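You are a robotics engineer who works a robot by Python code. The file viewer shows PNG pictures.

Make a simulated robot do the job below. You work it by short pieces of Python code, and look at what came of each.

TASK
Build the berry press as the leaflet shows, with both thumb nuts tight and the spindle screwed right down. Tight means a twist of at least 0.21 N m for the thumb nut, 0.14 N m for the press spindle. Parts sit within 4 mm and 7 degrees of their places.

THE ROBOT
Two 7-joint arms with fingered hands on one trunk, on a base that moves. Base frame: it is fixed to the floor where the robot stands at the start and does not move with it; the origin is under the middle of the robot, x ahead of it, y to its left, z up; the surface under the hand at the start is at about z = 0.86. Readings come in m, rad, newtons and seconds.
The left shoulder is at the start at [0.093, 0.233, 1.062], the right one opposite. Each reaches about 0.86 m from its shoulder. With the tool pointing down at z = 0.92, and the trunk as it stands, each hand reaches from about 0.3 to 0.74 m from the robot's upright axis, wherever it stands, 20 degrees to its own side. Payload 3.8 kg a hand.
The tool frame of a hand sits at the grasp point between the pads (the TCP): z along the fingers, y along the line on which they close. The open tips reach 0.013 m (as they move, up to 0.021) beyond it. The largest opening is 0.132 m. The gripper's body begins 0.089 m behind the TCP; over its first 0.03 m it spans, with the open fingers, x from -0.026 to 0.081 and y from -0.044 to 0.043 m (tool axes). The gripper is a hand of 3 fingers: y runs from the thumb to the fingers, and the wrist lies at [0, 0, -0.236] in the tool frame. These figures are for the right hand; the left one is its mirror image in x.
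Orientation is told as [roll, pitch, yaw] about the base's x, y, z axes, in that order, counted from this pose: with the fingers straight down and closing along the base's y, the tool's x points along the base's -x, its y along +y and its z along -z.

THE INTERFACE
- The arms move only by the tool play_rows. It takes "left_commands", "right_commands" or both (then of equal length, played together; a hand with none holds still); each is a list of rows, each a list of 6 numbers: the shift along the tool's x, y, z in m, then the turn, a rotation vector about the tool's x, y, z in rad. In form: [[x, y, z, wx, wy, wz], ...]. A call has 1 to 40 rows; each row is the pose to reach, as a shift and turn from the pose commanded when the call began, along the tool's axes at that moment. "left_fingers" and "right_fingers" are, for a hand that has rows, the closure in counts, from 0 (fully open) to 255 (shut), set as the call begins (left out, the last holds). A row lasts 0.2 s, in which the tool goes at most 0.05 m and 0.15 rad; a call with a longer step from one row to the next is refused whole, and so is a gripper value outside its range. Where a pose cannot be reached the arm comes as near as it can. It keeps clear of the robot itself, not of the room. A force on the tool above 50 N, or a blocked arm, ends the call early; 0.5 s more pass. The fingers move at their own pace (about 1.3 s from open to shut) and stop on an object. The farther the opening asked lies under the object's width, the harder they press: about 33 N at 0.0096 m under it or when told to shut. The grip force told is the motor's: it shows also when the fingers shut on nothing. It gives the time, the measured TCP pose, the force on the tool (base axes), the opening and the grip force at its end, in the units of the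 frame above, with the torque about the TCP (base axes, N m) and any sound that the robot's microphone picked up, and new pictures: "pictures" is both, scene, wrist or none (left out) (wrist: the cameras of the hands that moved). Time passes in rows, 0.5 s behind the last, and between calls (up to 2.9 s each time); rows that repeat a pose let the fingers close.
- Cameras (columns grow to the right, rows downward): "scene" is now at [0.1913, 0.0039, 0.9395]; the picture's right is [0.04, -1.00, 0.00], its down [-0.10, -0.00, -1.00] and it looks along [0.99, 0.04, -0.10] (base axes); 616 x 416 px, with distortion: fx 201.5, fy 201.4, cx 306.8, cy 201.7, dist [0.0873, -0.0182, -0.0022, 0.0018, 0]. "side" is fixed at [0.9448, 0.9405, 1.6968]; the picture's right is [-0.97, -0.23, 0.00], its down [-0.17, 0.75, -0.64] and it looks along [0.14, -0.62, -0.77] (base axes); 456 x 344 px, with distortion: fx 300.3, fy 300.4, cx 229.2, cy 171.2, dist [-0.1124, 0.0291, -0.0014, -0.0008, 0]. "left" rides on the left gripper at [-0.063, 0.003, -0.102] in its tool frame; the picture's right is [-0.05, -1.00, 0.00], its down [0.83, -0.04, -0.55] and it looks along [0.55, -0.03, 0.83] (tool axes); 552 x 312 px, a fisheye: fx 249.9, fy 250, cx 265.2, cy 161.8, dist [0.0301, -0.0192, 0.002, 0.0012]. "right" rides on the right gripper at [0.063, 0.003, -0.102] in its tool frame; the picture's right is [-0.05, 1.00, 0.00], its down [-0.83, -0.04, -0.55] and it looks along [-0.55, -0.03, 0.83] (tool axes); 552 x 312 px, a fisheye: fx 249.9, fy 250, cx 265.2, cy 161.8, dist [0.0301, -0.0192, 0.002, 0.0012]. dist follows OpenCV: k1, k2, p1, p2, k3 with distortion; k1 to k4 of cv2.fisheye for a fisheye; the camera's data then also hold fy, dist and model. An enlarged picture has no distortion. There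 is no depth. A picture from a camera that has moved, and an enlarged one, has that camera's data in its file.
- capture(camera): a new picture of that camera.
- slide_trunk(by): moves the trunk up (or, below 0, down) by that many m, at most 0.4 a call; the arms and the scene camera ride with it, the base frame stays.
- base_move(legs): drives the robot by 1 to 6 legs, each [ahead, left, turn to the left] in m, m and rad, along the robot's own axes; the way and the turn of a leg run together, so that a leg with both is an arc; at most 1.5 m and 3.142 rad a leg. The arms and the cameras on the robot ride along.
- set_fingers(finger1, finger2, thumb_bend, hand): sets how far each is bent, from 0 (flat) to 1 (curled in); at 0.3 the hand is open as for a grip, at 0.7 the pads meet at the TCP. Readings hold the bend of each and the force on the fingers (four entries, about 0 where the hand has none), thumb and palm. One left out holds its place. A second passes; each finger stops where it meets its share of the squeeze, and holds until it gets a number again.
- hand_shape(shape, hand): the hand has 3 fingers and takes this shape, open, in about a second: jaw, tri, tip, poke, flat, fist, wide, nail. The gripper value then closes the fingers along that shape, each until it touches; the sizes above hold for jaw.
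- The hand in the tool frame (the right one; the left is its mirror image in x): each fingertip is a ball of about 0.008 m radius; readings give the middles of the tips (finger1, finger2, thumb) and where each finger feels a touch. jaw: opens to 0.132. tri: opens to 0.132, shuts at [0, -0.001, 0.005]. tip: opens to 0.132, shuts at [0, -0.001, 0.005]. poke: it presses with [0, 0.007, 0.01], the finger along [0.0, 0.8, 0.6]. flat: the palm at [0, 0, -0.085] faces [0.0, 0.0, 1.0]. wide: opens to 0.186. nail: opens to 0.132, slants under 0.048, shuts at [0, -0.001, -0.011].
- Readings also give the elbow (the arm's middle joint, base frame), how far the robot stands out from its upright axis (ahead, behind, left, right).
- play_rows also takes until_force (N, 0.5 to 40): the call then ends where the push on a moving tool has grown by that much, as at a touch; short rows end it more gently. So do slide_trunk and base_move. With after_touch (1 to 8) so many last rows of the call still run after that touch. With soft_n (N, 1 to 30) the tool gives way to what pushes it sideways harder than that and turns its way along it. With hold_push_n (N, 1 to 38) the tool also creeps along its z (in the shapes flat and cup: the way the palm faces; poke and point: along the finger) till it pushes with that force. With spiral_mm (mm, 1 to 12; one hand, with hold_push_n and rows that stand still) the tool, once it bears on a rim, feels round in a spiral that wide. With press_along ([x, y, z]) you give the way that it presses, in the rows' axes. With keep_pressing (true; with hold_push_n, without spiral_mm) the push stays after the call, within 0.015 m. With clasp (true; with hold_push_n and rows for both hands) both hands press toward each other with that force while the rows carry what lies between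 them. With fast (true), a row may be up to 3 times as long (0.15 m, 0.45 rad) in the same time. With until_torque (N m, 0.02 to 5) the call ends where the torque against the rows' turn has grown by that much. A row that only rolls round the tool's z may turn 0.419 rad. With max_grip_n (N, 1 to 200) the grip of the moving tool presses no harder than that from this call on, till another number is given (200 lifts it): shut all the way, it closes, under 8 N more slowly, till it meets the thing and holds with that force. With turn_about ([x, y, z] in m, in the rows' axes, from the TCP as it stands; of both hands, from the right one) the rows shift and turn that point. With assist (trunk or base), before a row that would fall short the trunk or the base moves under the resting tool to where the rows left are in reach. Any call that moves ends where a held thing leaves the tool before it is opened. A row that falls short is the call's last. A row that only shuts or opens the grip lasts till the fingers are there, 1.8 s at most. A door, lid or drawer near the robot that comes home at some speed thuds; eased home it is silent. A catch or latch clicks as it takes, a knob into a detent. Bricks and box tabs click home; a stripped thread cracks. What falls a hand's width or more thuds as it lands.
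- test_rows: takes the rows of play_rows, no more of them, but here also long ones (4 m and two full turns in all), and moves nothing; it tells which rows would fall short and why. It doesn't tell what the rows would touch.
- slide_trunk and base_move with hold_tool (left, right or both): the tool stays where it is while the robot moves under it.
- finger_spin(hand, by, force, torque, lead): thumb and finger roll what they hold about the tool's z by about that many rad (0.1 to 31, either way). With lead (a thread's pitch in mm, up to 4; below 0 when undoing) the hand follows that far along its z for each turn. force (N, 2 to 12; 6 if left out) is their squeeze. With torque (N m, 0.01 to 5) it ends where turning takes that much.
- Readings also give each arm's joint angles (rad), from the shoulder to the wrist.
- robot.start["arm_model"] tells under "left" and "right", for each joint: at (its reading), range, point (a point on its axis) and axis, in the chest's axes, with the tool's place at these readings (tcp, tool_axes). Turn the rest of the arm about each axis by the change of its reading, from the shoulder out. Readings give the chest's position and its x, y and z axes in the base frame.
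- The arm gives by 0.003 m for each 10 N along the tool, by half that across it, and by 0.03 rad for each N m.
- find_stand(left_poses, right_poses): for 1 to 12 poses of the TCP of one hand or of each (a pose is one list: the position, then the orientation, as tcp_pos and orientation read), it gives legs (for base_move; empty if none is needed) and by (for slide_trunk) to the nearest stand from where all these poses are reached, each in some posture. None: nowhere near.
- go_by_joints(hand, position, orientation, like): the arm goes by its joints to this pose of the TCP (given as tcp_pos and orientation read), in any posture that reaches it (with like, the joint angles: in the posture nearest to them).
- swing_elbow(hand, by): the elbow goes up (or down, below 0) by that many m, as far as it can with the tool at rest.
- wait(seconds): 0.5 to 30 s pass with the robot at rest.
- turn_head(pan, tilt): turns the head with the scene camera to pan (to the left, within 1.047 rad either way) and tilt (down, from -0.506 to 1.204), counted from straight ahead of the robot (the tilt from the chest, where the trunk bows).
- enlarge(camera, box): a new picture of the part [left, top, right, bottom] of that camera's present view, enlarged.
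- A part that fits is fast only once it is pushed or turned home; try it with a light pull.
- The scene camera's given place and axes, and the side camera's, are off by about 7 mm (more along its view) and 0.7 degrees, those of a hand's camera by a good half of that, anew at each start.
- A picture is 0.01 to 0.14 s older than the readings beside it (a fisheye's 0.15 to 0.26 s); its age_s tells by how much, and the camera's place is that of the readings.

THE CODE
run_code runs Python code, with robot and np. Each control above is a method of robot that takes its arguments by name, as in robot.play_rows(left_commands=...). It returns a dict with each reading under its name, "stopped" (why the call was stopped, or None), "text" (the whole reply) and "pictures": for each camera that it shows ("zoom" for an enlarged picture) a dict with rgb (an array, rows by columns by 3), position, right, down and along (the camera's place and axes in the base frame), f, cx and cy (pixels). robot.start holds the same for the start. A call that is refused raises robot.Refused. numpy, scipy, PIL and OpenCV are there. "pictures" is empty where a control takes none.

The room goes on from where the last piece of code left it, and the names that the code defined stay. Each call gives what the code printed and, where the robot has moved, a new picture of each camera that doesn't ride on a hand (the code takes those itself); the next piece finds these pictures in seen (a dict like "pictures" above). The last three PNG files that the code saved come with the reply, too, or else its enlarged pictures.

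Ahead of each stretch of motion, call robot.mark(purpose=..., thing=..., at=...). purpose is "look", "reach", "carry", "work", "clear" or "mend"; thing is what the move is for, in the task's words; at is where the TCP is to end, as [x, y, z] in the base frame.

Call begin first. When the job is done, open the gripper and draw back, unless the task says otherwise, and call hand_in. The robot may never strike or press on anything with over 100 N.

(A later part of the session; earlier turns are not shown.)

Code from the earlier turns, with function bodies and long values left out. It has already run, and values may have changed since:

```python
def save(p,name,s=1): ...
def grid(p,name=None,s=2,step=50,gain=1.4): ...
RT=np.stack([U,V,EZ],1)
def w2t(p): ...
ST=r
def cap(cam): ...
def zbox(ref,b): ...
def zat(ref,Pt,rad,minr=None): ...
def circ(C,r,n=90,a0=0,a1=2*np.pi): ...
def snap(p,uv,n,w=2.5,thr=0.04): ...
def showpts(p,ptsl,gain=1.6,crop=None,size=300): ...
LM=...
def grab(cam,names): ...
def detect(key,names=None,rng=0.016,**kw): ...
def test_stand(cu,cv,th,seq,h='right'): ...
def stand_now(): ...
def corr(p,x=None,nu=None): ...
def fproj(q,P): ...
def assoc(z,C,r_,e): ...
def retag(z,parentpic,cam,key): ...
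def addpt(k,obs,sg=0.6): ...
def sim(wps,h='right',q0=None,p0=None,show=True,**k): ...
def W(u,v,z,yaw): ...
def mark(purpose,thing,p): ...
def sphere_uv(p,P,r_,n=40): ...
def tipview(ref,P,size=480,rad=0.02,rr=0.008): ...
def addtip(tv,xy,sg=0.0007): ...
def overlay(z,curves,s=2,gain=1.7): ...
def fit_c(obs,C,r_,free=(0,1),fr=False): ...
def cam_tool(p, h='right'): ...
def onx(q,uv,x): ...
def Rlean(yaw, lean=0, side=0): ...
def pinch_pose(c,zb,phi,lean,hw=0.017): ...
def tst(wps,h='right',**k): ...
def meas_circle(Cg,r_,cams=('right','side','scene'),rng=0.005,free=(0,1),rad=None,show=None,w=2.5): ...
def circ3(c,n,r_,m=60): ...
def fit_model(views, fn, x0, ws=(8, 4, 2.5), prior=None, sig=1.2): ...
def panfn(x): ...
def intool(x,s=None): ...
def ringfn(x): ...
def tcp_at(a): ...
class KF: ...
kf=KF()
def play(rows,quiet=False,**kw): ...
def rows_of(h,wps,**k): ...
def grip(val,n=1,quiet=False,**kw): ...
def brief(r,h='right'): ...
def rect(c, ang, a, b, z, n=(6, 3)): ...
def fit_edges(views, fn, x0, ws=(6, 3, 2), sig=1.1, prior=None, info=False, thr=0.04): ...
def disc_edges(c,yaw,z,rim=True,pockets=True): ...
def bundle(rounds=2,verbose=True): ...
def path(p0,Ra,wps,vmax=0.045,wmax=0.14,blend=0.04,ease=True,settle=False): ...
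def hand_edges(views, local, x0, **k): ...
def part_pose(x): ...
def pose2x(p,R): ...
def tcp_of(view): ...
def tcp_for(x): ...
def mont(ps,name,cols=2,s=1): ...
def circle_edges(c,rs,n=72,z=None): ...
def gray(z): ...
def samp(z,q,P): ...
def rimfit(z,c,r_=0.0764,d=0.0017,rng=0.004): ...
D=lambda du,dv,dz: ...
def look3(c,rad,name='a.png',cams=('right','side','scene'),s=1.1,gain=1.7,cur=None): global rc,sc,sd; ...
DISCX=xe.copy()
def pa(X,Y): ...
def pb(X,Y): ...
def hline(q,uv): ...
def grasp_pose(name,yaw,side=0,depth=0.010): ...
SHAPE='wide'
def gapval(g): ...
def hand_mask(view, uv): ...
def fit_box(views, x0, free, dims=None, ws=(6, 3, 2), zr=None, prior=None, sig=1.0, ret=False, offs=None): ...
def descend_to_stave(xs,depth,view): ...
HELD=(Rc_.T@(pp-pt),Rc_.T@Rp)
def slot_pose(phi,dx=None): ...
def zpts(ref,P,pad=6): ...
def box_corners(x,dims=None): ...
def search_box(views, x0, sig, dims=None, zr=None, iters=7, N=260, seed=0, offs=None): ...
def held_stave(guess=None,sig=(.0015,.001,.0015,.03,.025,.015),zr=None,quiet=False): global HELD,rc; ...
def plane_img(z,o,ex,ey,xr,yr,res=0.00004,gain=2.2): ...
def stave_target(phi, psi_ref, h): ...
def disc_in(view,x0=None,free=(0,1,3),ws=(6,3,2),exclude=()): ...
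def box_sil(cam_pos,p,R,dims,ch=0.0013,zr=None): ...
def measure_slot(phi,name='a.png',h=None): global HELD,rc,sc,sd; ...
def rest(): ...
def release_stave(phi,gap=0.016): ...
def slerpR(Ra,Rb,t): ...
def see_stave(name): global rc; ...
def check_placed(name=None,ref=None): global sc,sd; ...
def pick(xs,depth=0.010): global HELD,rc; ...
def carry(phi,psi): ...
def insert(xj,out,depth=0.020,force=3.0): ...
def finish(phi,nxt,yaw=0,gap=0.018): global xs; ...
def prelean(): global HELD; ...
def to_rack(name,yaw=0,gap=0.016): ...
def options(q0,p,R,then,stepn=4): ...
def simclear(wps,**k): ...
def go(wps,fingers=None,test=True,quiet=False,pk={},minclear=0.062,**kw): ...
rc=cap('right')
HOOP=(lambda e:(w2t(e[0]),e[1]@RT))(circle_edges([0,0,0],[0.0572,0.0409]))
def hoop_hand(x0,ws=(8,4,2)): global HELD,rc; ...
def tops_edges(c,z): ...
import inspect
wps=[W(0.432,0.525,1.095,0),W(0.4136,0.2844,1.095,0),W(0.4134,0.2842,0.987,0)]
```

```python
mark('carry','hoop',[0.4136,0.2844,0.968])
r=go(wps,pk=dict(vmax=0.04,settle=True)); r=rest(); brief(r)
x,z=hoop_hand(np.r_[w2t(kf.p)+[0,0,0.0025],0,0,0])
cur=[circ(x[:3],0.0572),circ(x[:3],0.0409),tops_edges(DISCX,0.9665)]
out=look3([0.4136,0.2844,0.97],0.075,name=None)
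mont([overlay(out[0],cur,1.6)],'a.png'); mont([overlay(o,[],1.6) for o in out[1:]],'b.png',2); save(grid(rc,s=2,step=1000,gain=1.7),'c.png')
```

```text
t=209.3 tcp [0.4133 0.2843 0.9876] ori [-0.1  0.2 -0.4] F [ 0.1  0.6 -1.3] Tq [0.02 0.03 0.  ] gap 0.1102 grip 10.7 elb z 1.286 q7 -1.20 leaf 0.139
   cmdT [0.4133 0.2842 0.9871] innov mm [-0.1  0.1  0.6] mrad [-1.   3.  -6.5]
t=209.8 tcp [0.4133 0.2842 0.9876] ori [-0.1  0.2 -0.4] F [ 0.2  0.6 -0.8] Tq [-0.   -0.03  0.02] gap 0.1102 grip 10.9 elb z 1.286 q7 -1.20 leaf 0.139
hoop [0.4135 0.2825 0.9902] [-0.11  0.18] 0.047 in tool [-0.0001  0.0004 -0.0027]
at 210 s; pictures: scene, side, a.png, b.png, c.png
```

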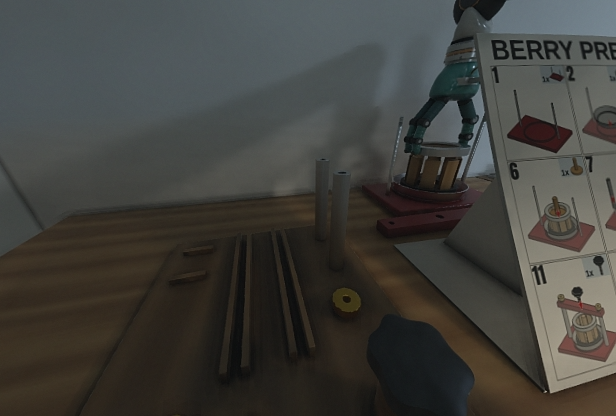

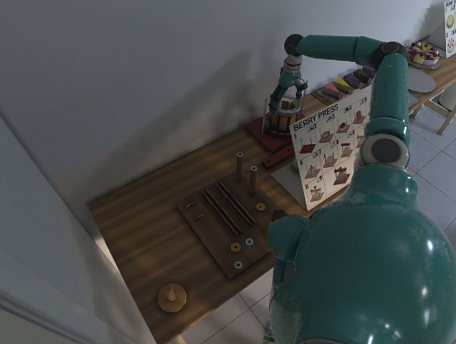

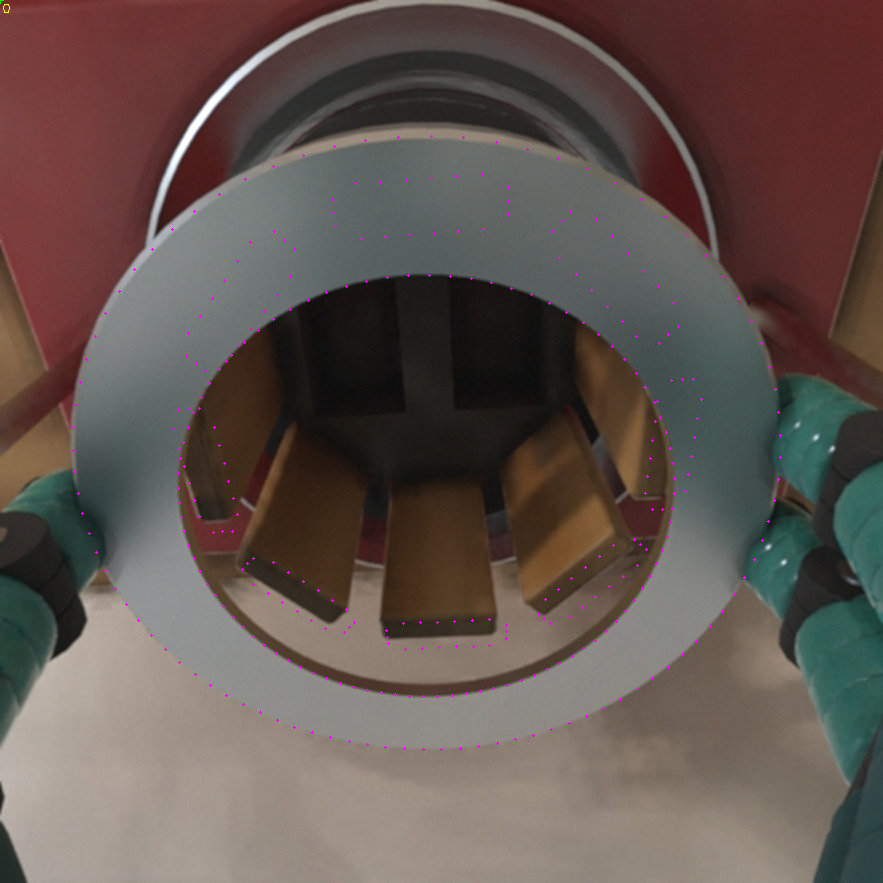

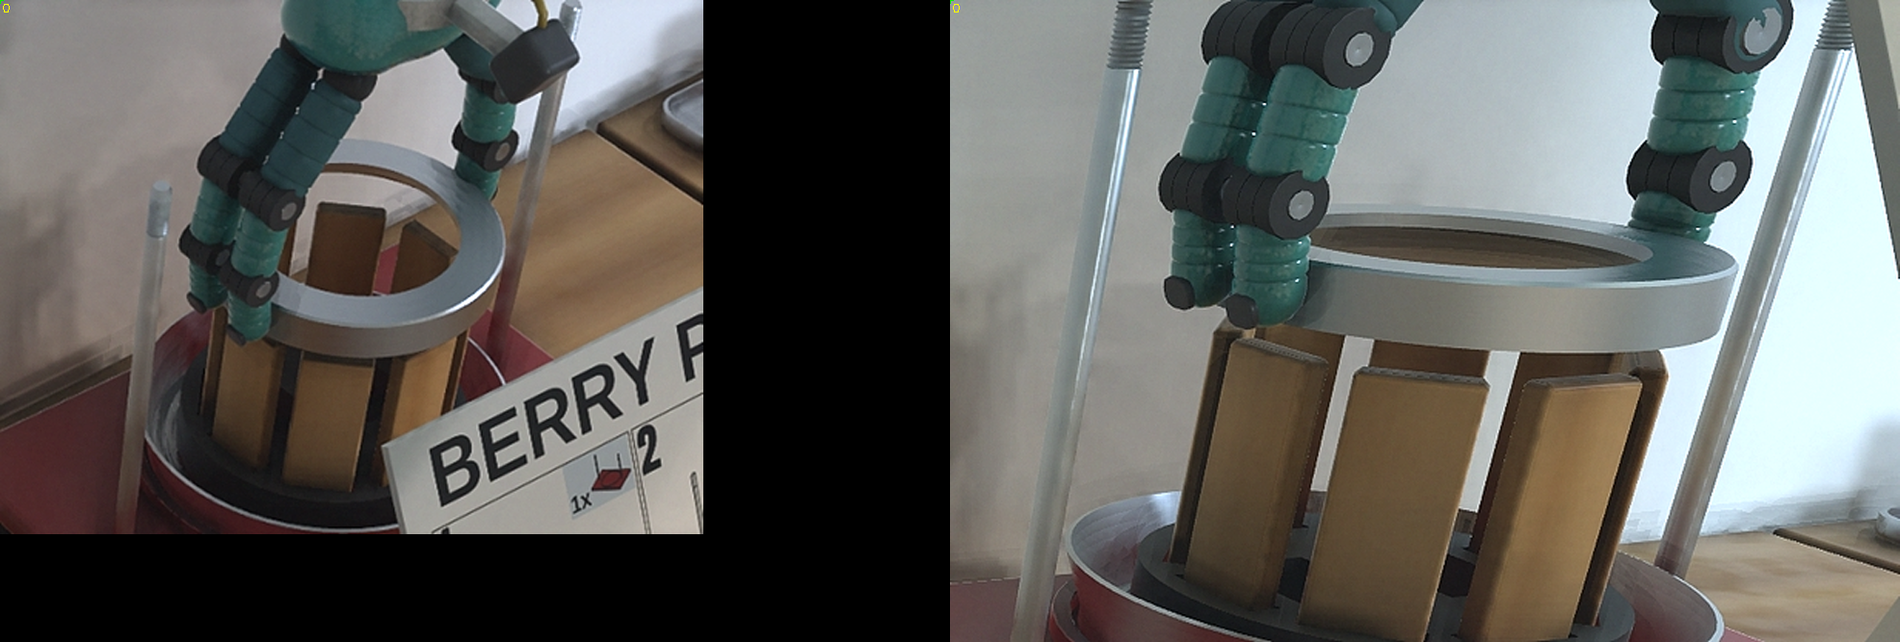

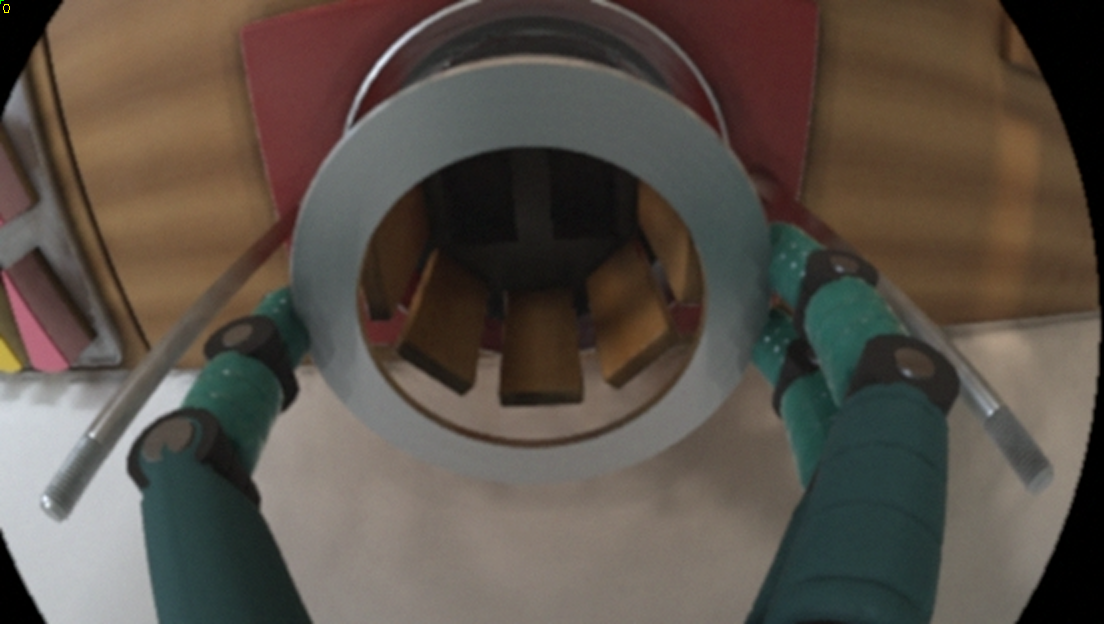

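```python
zh,zs,zc=out
# pan rim in the hand view
print('pan rim hand',rimfit(zh,[0.4135,0.2835,0.904]))
# stave edges in hand view (far three staves: top rect + vertical inner edges)
def stave_model(ks,z0=0.9665):
    P=[];T=[]
    for k in ks:
        a=DISCX[3]+k*np.pi/4; er=np.array([np.cos(a),np.sin(a),0]); et=np.array([-np.sin(a),np.cos(a),0])
        for s in np.linspace(-0.011,0.011,10): P.append(er*0.0495+et*s+[0,0,0]); T.append(et)
        for sg in(-1,1):
            for h in np.linspace(0.004,0.035,10): P.append(er*0.0427+et*sg*0.014-[0,0,h]); T.append([0,0,1])
    return np.array(P),np.array(T,float)
SM=stave_model([-1,0,1])
(xs,res,n),fn=hand_edges([zh],SM,[0.413,0.282,0.966,0,0,0],ws=(8,4,2),prior=[.005,.005,.001,.01,1e-4,1e-4]); print('staves hand',xs,res,n)
xh=hand_edges([zh],HOOP,x,ws=(4,2),prior=[.005]*3+[1e-4,.1,.1])[0]; print('hoop hand',xh)
for zz in (zs,zc):
    print(zz['cam'],hand_edges([zz],HOOP,[0.4133,0.2845,0.9905,0,0,0],ws=(5,3,2),prior=[.005]*3+[1e-4,.003,.003])[0])
xj=hand_edges([zs,zc],HOOP,[0.4133,0.2845,0.9905,0,0,0],ws=(5,3,2),prior=[.005]*3+[1e-4,.003,.003])[0]; print('joint',xj)
xj=xj[0]
mont([overlay(zh,[fn(xs)[0]],1.6),overlay(zc,[circ(xj[:3],0.0572),circ(xj[:3],0.0409),circ(xj[:3]-[0,0,0.0155],0.0572),tops_edges(DISCX,0.9665)],1.6)],'a.png',2)
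```

```text
pan rim hand (array([0.4123, 0.2835]), np.float64(0.572))
staves hand [ 0.4095  0.2823  0.9669 -0.001   0.     -0.    ] 0.22 87
hoop hand (array([ 0.4136,  0.2824,  0.9899, -0.    , -0.0018, -0.0012]), 0.07, 130)
side (array([ 0.4138,  0.2834,  0.9907,  0.    ,  0.0012, -0.0199]), 0.323, 116)
scene (array([ 0.415 ,  0.2838,  0.9913,  0.    , -0.0025, -0.0052]), 0.114, 124)
joint (array([ 0.4143,  0.2842,  0.9914, -0.    , -0.0014, -0.0041]), 0.144, 205)
at 210 s; pictures: a.png
```

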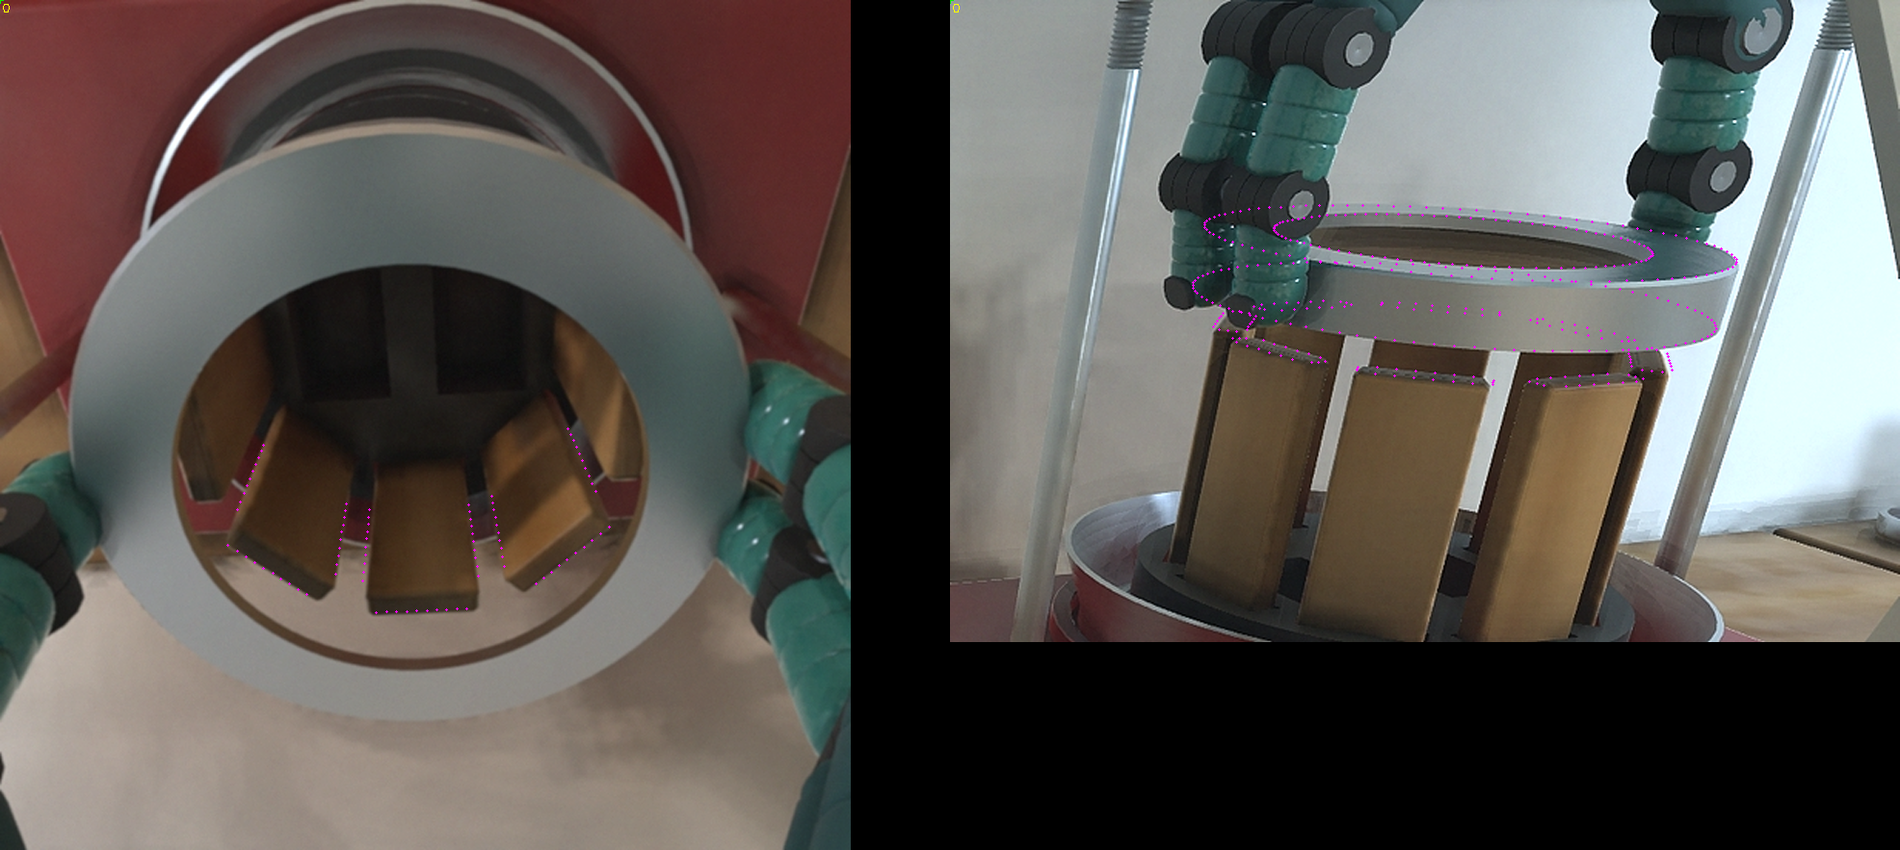

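```python
p0=kf.p.copy(); R0=kf.R.copy()
r=go([(p0+D(-0.001,0.0001,-0.004),R0),(p0+D(-0.001,0.0001,-0.025),R0)],pk=dict(vmax=0.004,blend=0.001,ease=False),until_force=3)
print('down',(kf.p-p0)@RT)
x,z=hoop_hand(np.r_[w2t(kf.p)+[0,0,0.0025],0,0,0])
out=look3([0.4136,0.2844,0.96],0.07,name=None)
mont([overlay(o,[],1.3) for o in out],'a.png',3)
xj=hand_edges(out[1:],HOOP,[0.4135,0.2845,x[2]+0.0012,0,0,0],ws=(5,3,2),prior=[.005]*3+[1e-4,.02,.02])[0]; print('joint',xj)
```

```text
KF reset [-0.0001 -0.0006 -0.      0.0002  0.0032 -0.737 ]
t=211.9 tcp [0.4125 0.2838 0.9696] ori [-0.   0.3 -0.4] F [ 0.3 -0.8 -1.2] Tq [-0.04 -0.02  0.01] gap 0.111 grip 10.9 elb z 1.281 q7 -1.20 leaf 0.130
   > stopped in row 7 (right hand): the force on the tool changed by as much as was asked; the commanded pose now lies on the row's line, as far along as the tool got
   cmdT [0.4125 0.2838 0.9696] innov mm [ 0.3 -0.6 -0. ] mrad [  -2.     2.5 -737. ]
down [-0.0007 -0.0005 -0.0176]
hoop [0.413  0.2843 0.9719] [-0.32  0.53] 0.056 in tool [-0.0002  0.0006 -0.0027]
joint (array([ 0.4135,  0.2852,  0.973 ,  0.    , -0.0024,  0.0009]), 0.144, 226)
at 212 s; pictures: scene, side, a.png
```

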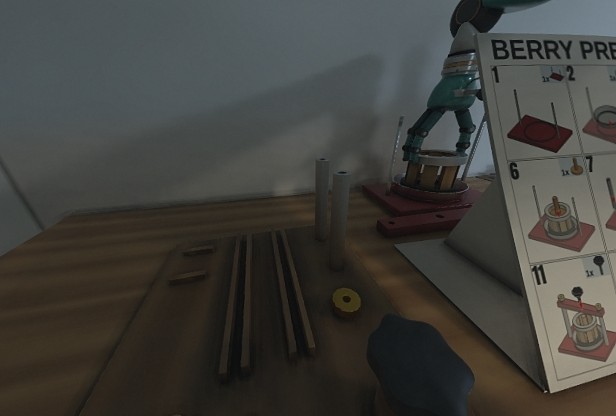

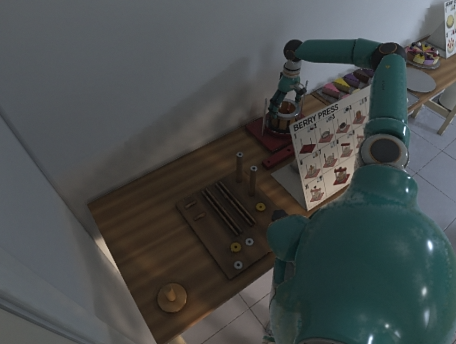

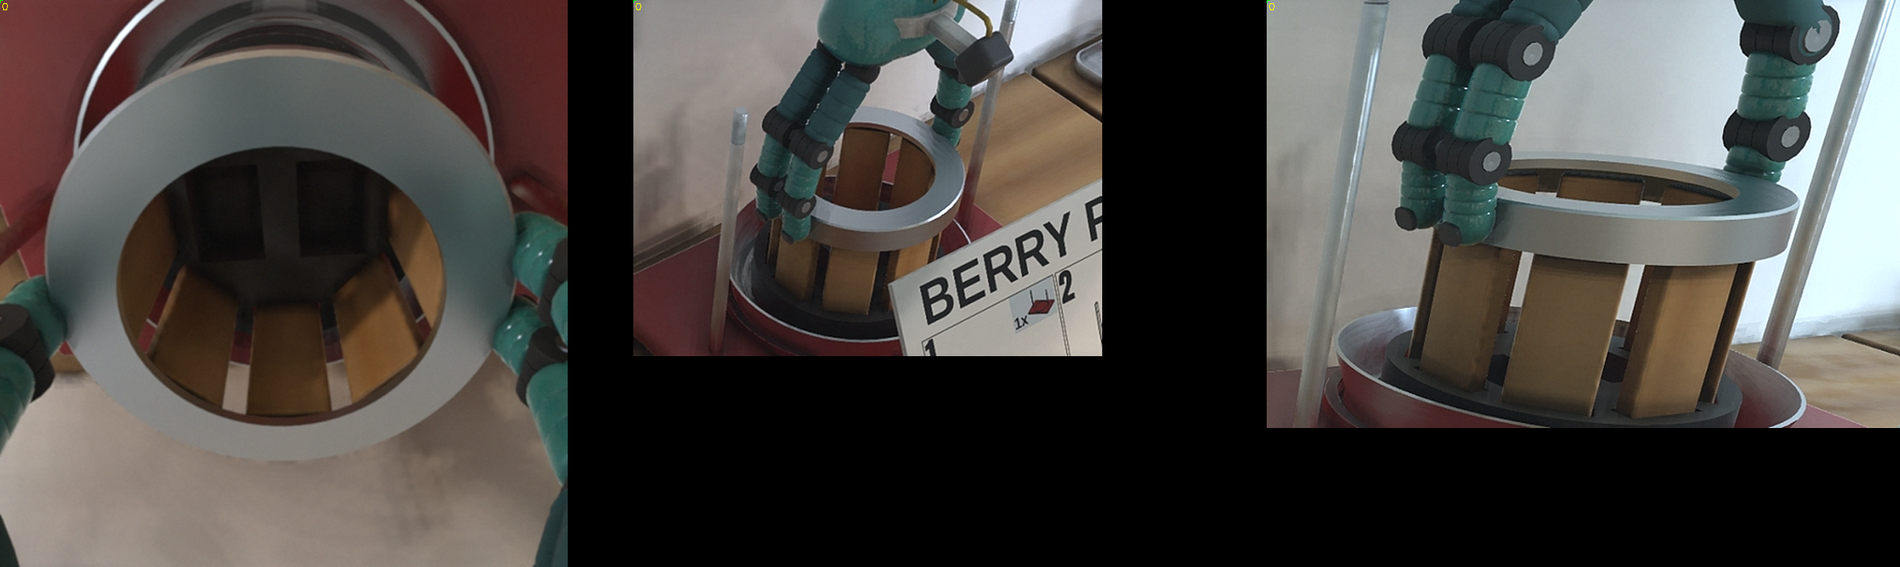

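```python
R0=np.diag([-1.,1,-1]); kf.reset(ST); brief(ST)
import dis
glob=set()
for n,f in list(globals().items()):
    if inspect.isfunction(f) and f.__globals__ is globals():
        def names(c):
            s=set(i.argval for i in dis.get_instructions(c) if i.opname=='LOAD_GLOBAL')
            for k in c.co_consts:
                if inspect.iscode(k): s|=names(k)
            return s
        glob|=names(f.__code__)
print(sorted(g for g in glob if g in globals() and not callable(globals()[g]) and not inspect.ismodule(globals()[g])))
print(np.round(RT.T@kf.R,3))
```

```text
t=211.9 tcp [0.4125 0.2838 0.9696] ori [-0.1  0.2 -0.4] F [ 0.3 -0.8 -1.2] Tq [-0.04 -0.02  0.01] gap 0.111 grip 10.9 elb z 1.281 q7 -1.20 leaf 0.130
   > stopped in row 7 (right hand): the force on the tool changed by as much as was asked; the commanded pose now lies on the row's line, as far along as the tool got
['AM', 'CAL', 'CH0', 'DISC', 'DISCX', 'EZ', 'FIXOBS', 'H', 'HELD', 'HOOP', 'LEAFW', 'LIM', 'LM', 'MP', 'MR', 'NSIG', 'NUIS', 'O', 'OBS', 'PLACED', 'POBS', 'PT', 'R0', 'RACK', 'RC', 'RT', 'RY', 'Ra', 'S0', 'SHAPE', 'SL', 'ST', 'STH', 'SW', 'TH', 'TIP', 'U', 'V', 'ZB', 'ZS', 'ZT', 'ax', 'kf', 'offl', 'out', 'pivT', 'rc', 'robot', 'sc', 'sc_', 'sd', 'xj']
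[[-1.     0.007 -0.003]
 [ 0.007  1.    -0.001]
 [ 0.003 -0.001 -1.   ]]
at 212 s; pictures: none, as the robot has not moved
```

```python
pA=kf.p.copy(); RA=kf.R.copy()
r=go([(pA+D(0.0002,-0.0002,-0.0045),RA)],pk=dict(vmax=0.0015,ease=False,settle=True))
x,z=hoop_hand(np.r_[w2t(kf.p)+[0,0,0.004],0,0,0])
out=look3([0.4136,0.2844,0.96],0.07,name=None)
mont([overlay(o,[],1.3) for o in out],'a.png',3)
xj=hand_edges(out[1:],HOOP,[0.4135,0.2845,x[2]+0.0012,0,0,0],ws=(5,3,2),prior=[.005]*3+[1e-4,.02,.02])[0]; print('joint',xj)
```

```text
t=213.8 tcp [0.4139 0.2835 0.9683] ori [-0.1  0.2 -0.4] F [-0.6 -1.2 -1.6] Tq [0.   0.01 0.01] gap 0.1107 grip 10.9 elb z 1.283 q7 -1.20 leaf 0.130
   cmdT [0.4134 0.2836 0.967 ] innov mm [1.3 0.2 3.7] mrad [0. 0. 0.]
hoop [0.4131 0.2845 0.9722] [0.09 1.13] 0.053 in tool [-0.0003  0.0008 -0.0026]
joint (array([0.4138, 0.2851, 0.9725, 0.    , 0.0018, 0.0144]), 0.142, 220)
at 214 s; pictures: scene, side, a.png
```

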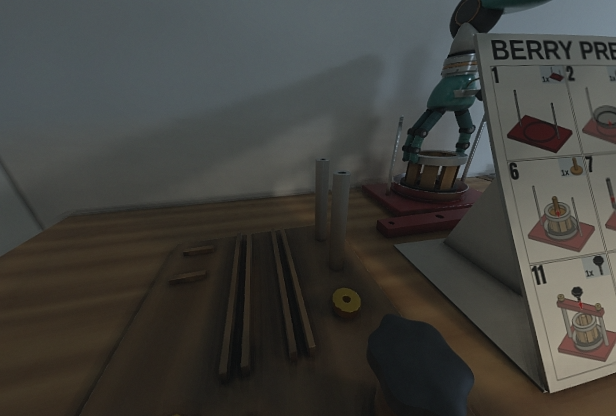

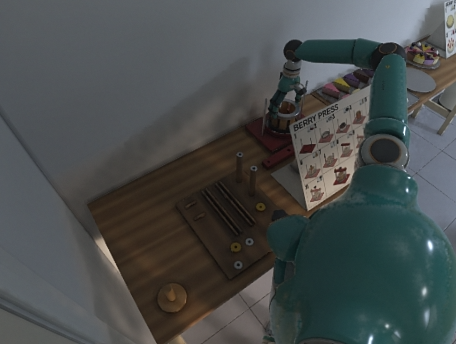

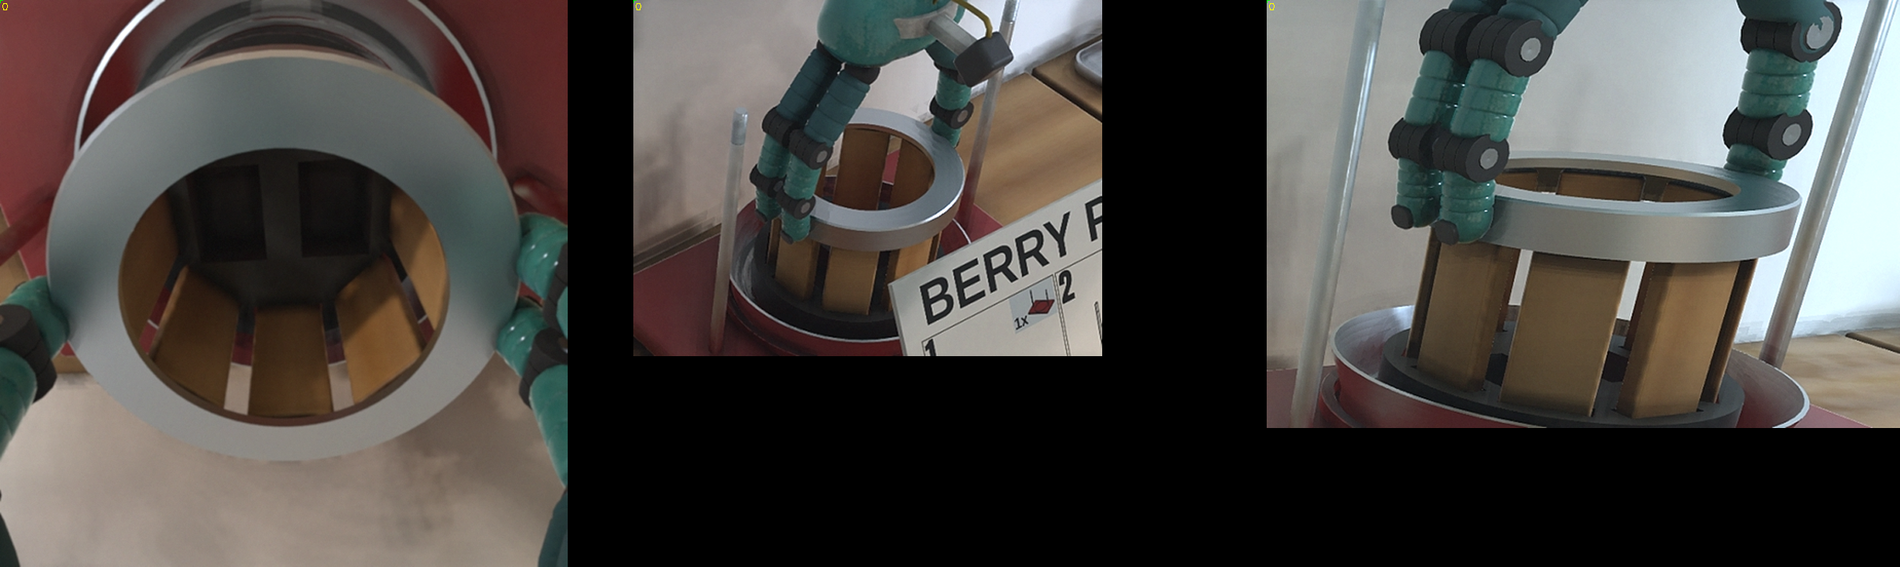

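```python
r=rest(); brief(r); print(r['text'])
sc=cap('scene'); z1=zat(sc,[0.4136,0.2844,0.965],0.03); sd=cap('side'); z2=zat(sd,[0.4136,0.2844,0.965],0.03)
rc=cap('right'); z3=zat(rc,[0.455,0.2844,0.965],0.035)
mont([overlay(z1,[],1.5,2.2),overlay(z2,[],2,2),overlay(z3,[],1.5,2.2)],'a.png',2)
```

```text
t=214.3 tcp [0.414  0.2835 0.9682] ori [-0.1  0.2 -0.4] F [ 0.1  0.5 -1.4] Tq [-0.03  0.01 -0.01] gap 0.1107 grip 10.5 elb z 1.283 q7 -1.20 leaf 0.130
time: 214.3
left_tcp_pos: [0.9249, 0.9409, 0.3677]
left_orientation: [0.0, -0.028, -0.257]
left_force: [0.6, -0.1, -0.2]
left_mean force: [-0.36, 0.26, -0.08]
left_ft_torque: [0.02, 0.01, -0.02]
left_finger_gap: 0.0544
left_gripper_force: 0.0
left_shape: jaw
left_bend: [0.53, 0.53, 0.54]
left_finger forces: [0.1, 0.1, 0.0, 0.1, 0.0, 0.1]
left_fingertips: [[-0.012, 0.0344, 0.0049], [0.012, 0.0349, 0.0054], [0.0002, -0.0361, 0.0041]]
left_joint angles: [-0.061, 0.349, -0.634, 0.852, -2.808, 0.51, -1.183]
left_elbow: [0.8098, 1.0077, 0.8747]
right_tcp_pos: [0.9475, -0.0011, 0.9682]
right_orientation: [-0.001, 0.003, -0.737]
right_force: [0.4, 0.3, -1.4]
right_mean force: [0.17, 0.1, -0.98]
right_ft_torque: [-0.02, 0.03, -0.01]
right_finger_gap: 0.1107
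right_gripper_force: 10.5
right_shape: wide
right_bend: [0.36, 0.36, 0.37]
right_finger forces: [4.4, 5.3, 0.0, 0.1, 9.4, 0.0]
right_fingertips: [[0.0124, 0.0632, 0.0056], [-0.0121, 0.0632, 0.0046], [-0.0003, -0.0625, 0.0054]]
right_touch: [[0.0099, 0.0582, 0.0065], [-0.0112, 0.058, 0.0054], [-0.0008, -0.0552, 0.0033]]
right_joint angles: [1.576, 1.817, -1.792, 1.473, 1.908, -1.274, -1.203]
right_elbow: [0.6884, 0.1291, 1.2832]
trunk travel left (down, up): [-0.484, -0.002]
robot x, y, heading: [0.7538, 0.6768, -0.261]
stands out: [0.413, 0.28, 0.409, 0.678]
chest position: [0.7344, 0.6808, 1.1849]
chest axes: [[0.9611, -0.2541, -0.1082], [0.2557, 0.9668, 0.0001], [0.1046, -0.0277, 0.9941]]
head pan, tilt: [-0.723, 0.421]
at 214 s; pictures: scene, side, a.png
```

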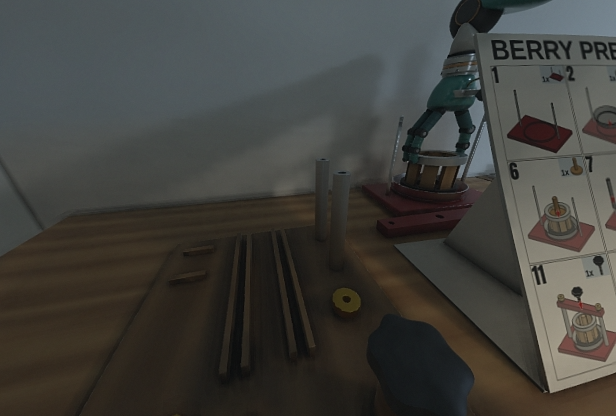

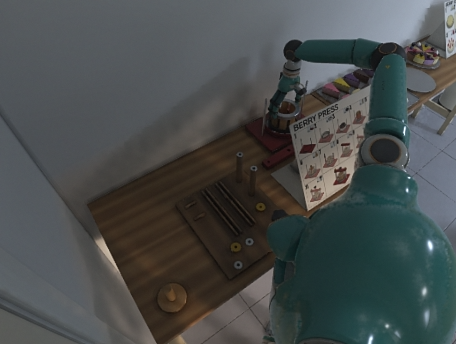

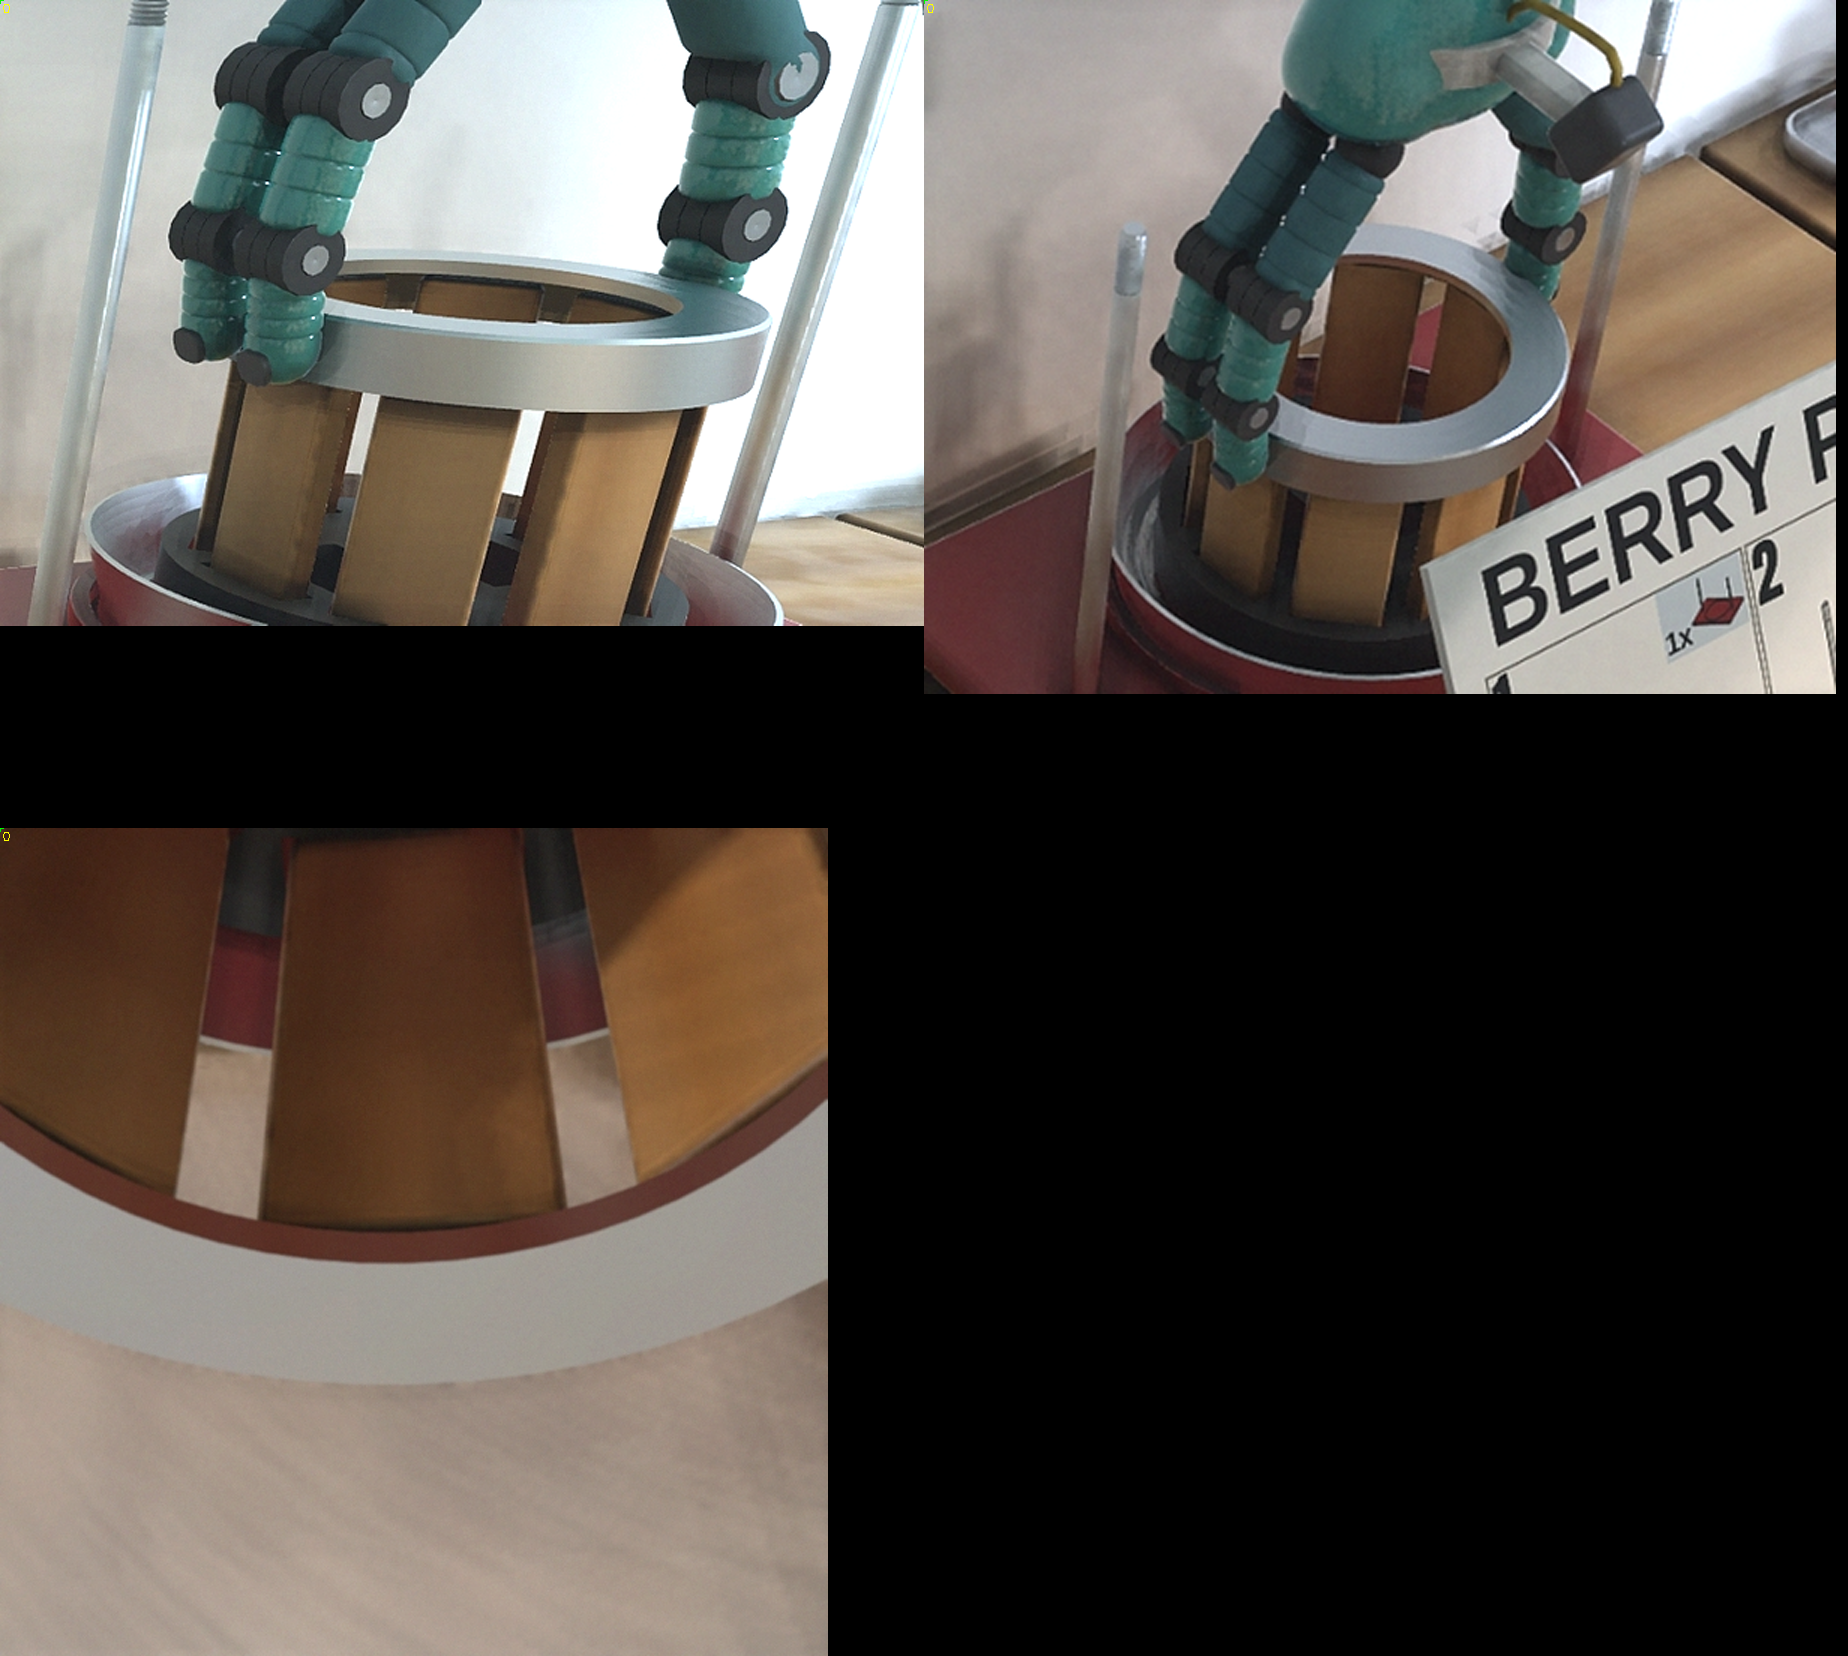

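```python
mark('work','hoop',[0.4136,0.2844,0.966])
r=play([[0.0]*6]*5,hold_push_n=5)
print([l for l in r['text'].split('\n') if 'mean' in l])
x,z=hoop_hand(np.r_[w2t(kf.p)+[0,0,0.004],0,0,0])
out=look3([0.4136,0.2844,0.96],0.07,name=None)
mont([overlay(o,[],1.3) for o in out],'a.png',3)
xj=hand_edges(out[1:],HOOP,[0.4135,0.2845,0.971,0,0,0],ws=(5,3,2),prior=[.005]*3+[1e-4,.02,.02])[0]; print('joint',xj)
```

```text
t=215.4 tcp [0.4123 0.2829 0.9662] ori [-0.2  0.1 -0.4] F [ 0.4 -1.   4.4] Tq [-0.01  0.01  0.  ] gap 0.1104 grip 10.9 elb z 1.284 q7 -1.20 leaf 0.129
   cmdT [0.4132 0.2834 0.9649] innov mm [-1.3 -0.5 -2.5] mrad [-2. -2.  0.]
['left_mean force: [0.04, 0.01, -0.03]', 'right_mean force: [0.0, -0.04, 2.33]']
hoop [0.4136 0.2849 0.9698] [-0.08  0.42] 0.051 in tool [-0.0001  0.0009 -0.0034]
joint (array([ 0.4133,  0.2854,  0.9704, -0.    ,  0.0005,  0.0001]), 0.128, 212)
at 215 s; pictures: scene, side, a.png
```

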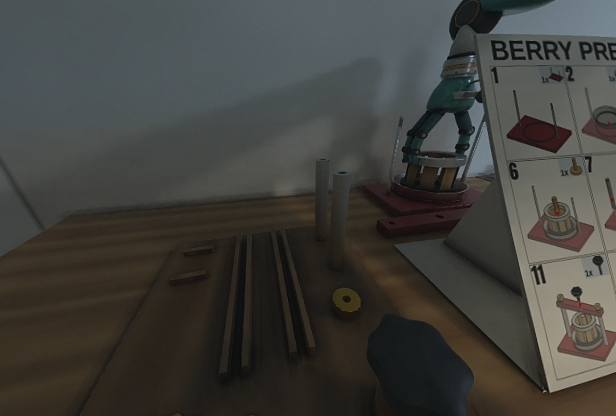

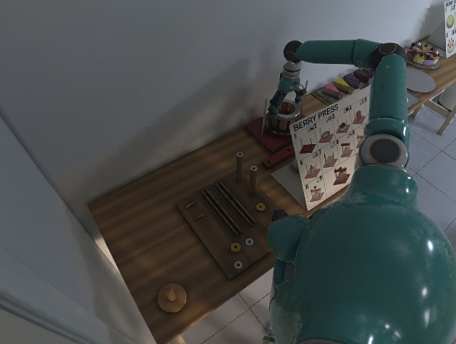

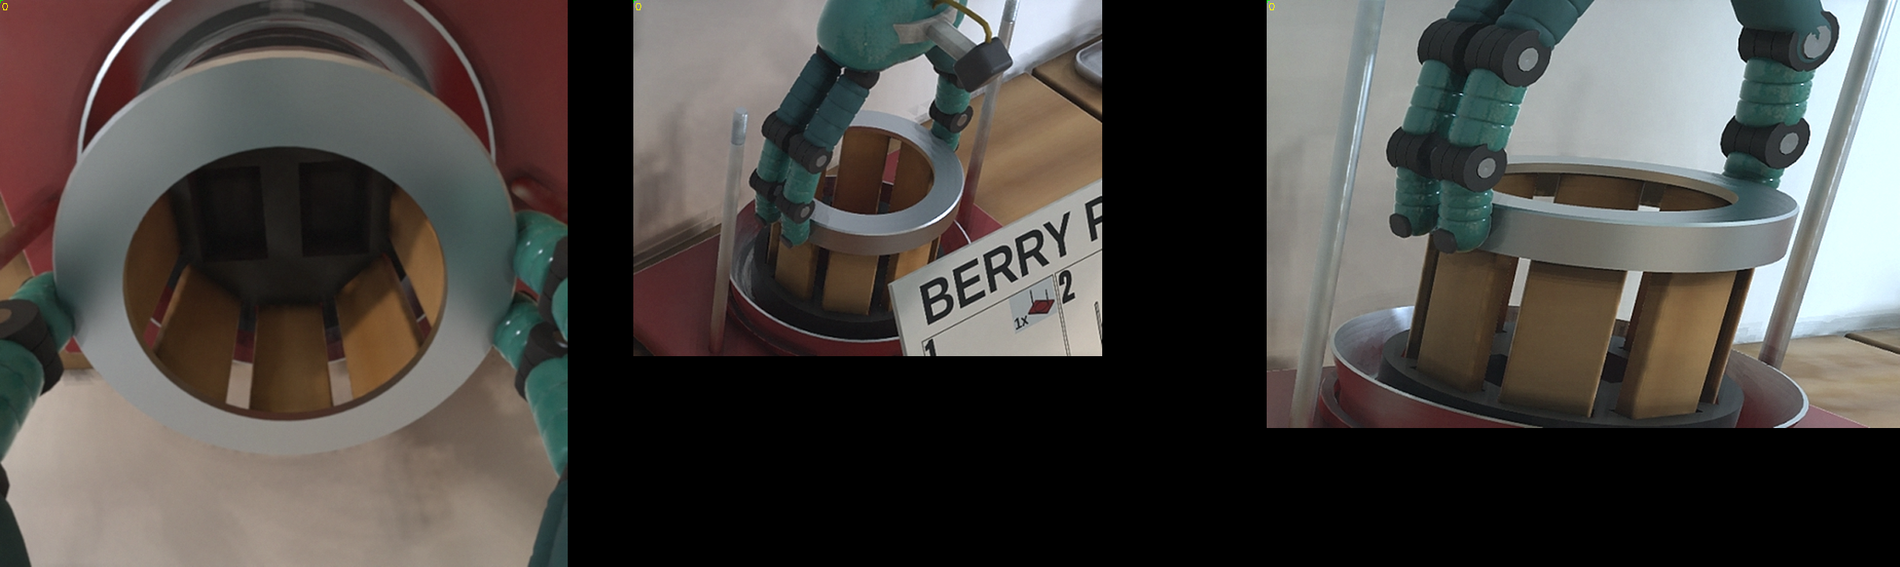

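```python
sd=cap('side'); sc=cap('scene')
zp=zat(sd,[0.066,0.977,0.89],0.05)
save(grid(zp,s=2,step=50,gain=1.8),'a.png')
L1=zbox(sd,[290,95,395,215]); L2=zbox(sc,[495,150,616,270]); L3=zbox(sc,[520,250,616,380])
mont([grid(L1,s=2,step=5000,gain=1.6),grid(L2,s=1.5,step=5000,gain=2),grid(L3,s=1.5,step=5000,gain=2)],'b.png',3)
import os; print([f for f in os.listdir('.') if f.endswith('png')])
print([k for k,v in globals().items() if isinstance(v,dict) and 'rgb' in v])
```

```text
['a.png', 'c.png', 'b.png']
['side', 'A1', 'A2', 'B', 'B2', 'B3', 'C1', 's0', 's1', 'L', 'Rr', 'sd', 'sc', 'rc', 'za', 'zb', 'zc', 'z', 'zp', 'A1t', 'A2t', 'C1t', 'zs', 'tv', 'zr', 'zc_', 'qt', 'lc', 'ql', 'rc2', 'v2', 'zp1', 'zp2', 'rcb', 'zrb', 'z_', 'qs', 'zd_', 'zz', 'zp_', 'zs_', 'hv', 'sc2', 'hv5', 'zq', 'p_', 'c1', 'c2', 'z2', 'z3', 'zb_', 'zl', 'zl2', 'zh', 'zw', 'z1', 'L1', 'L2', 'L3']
at 215 s; pictures: a.png, b.png
```

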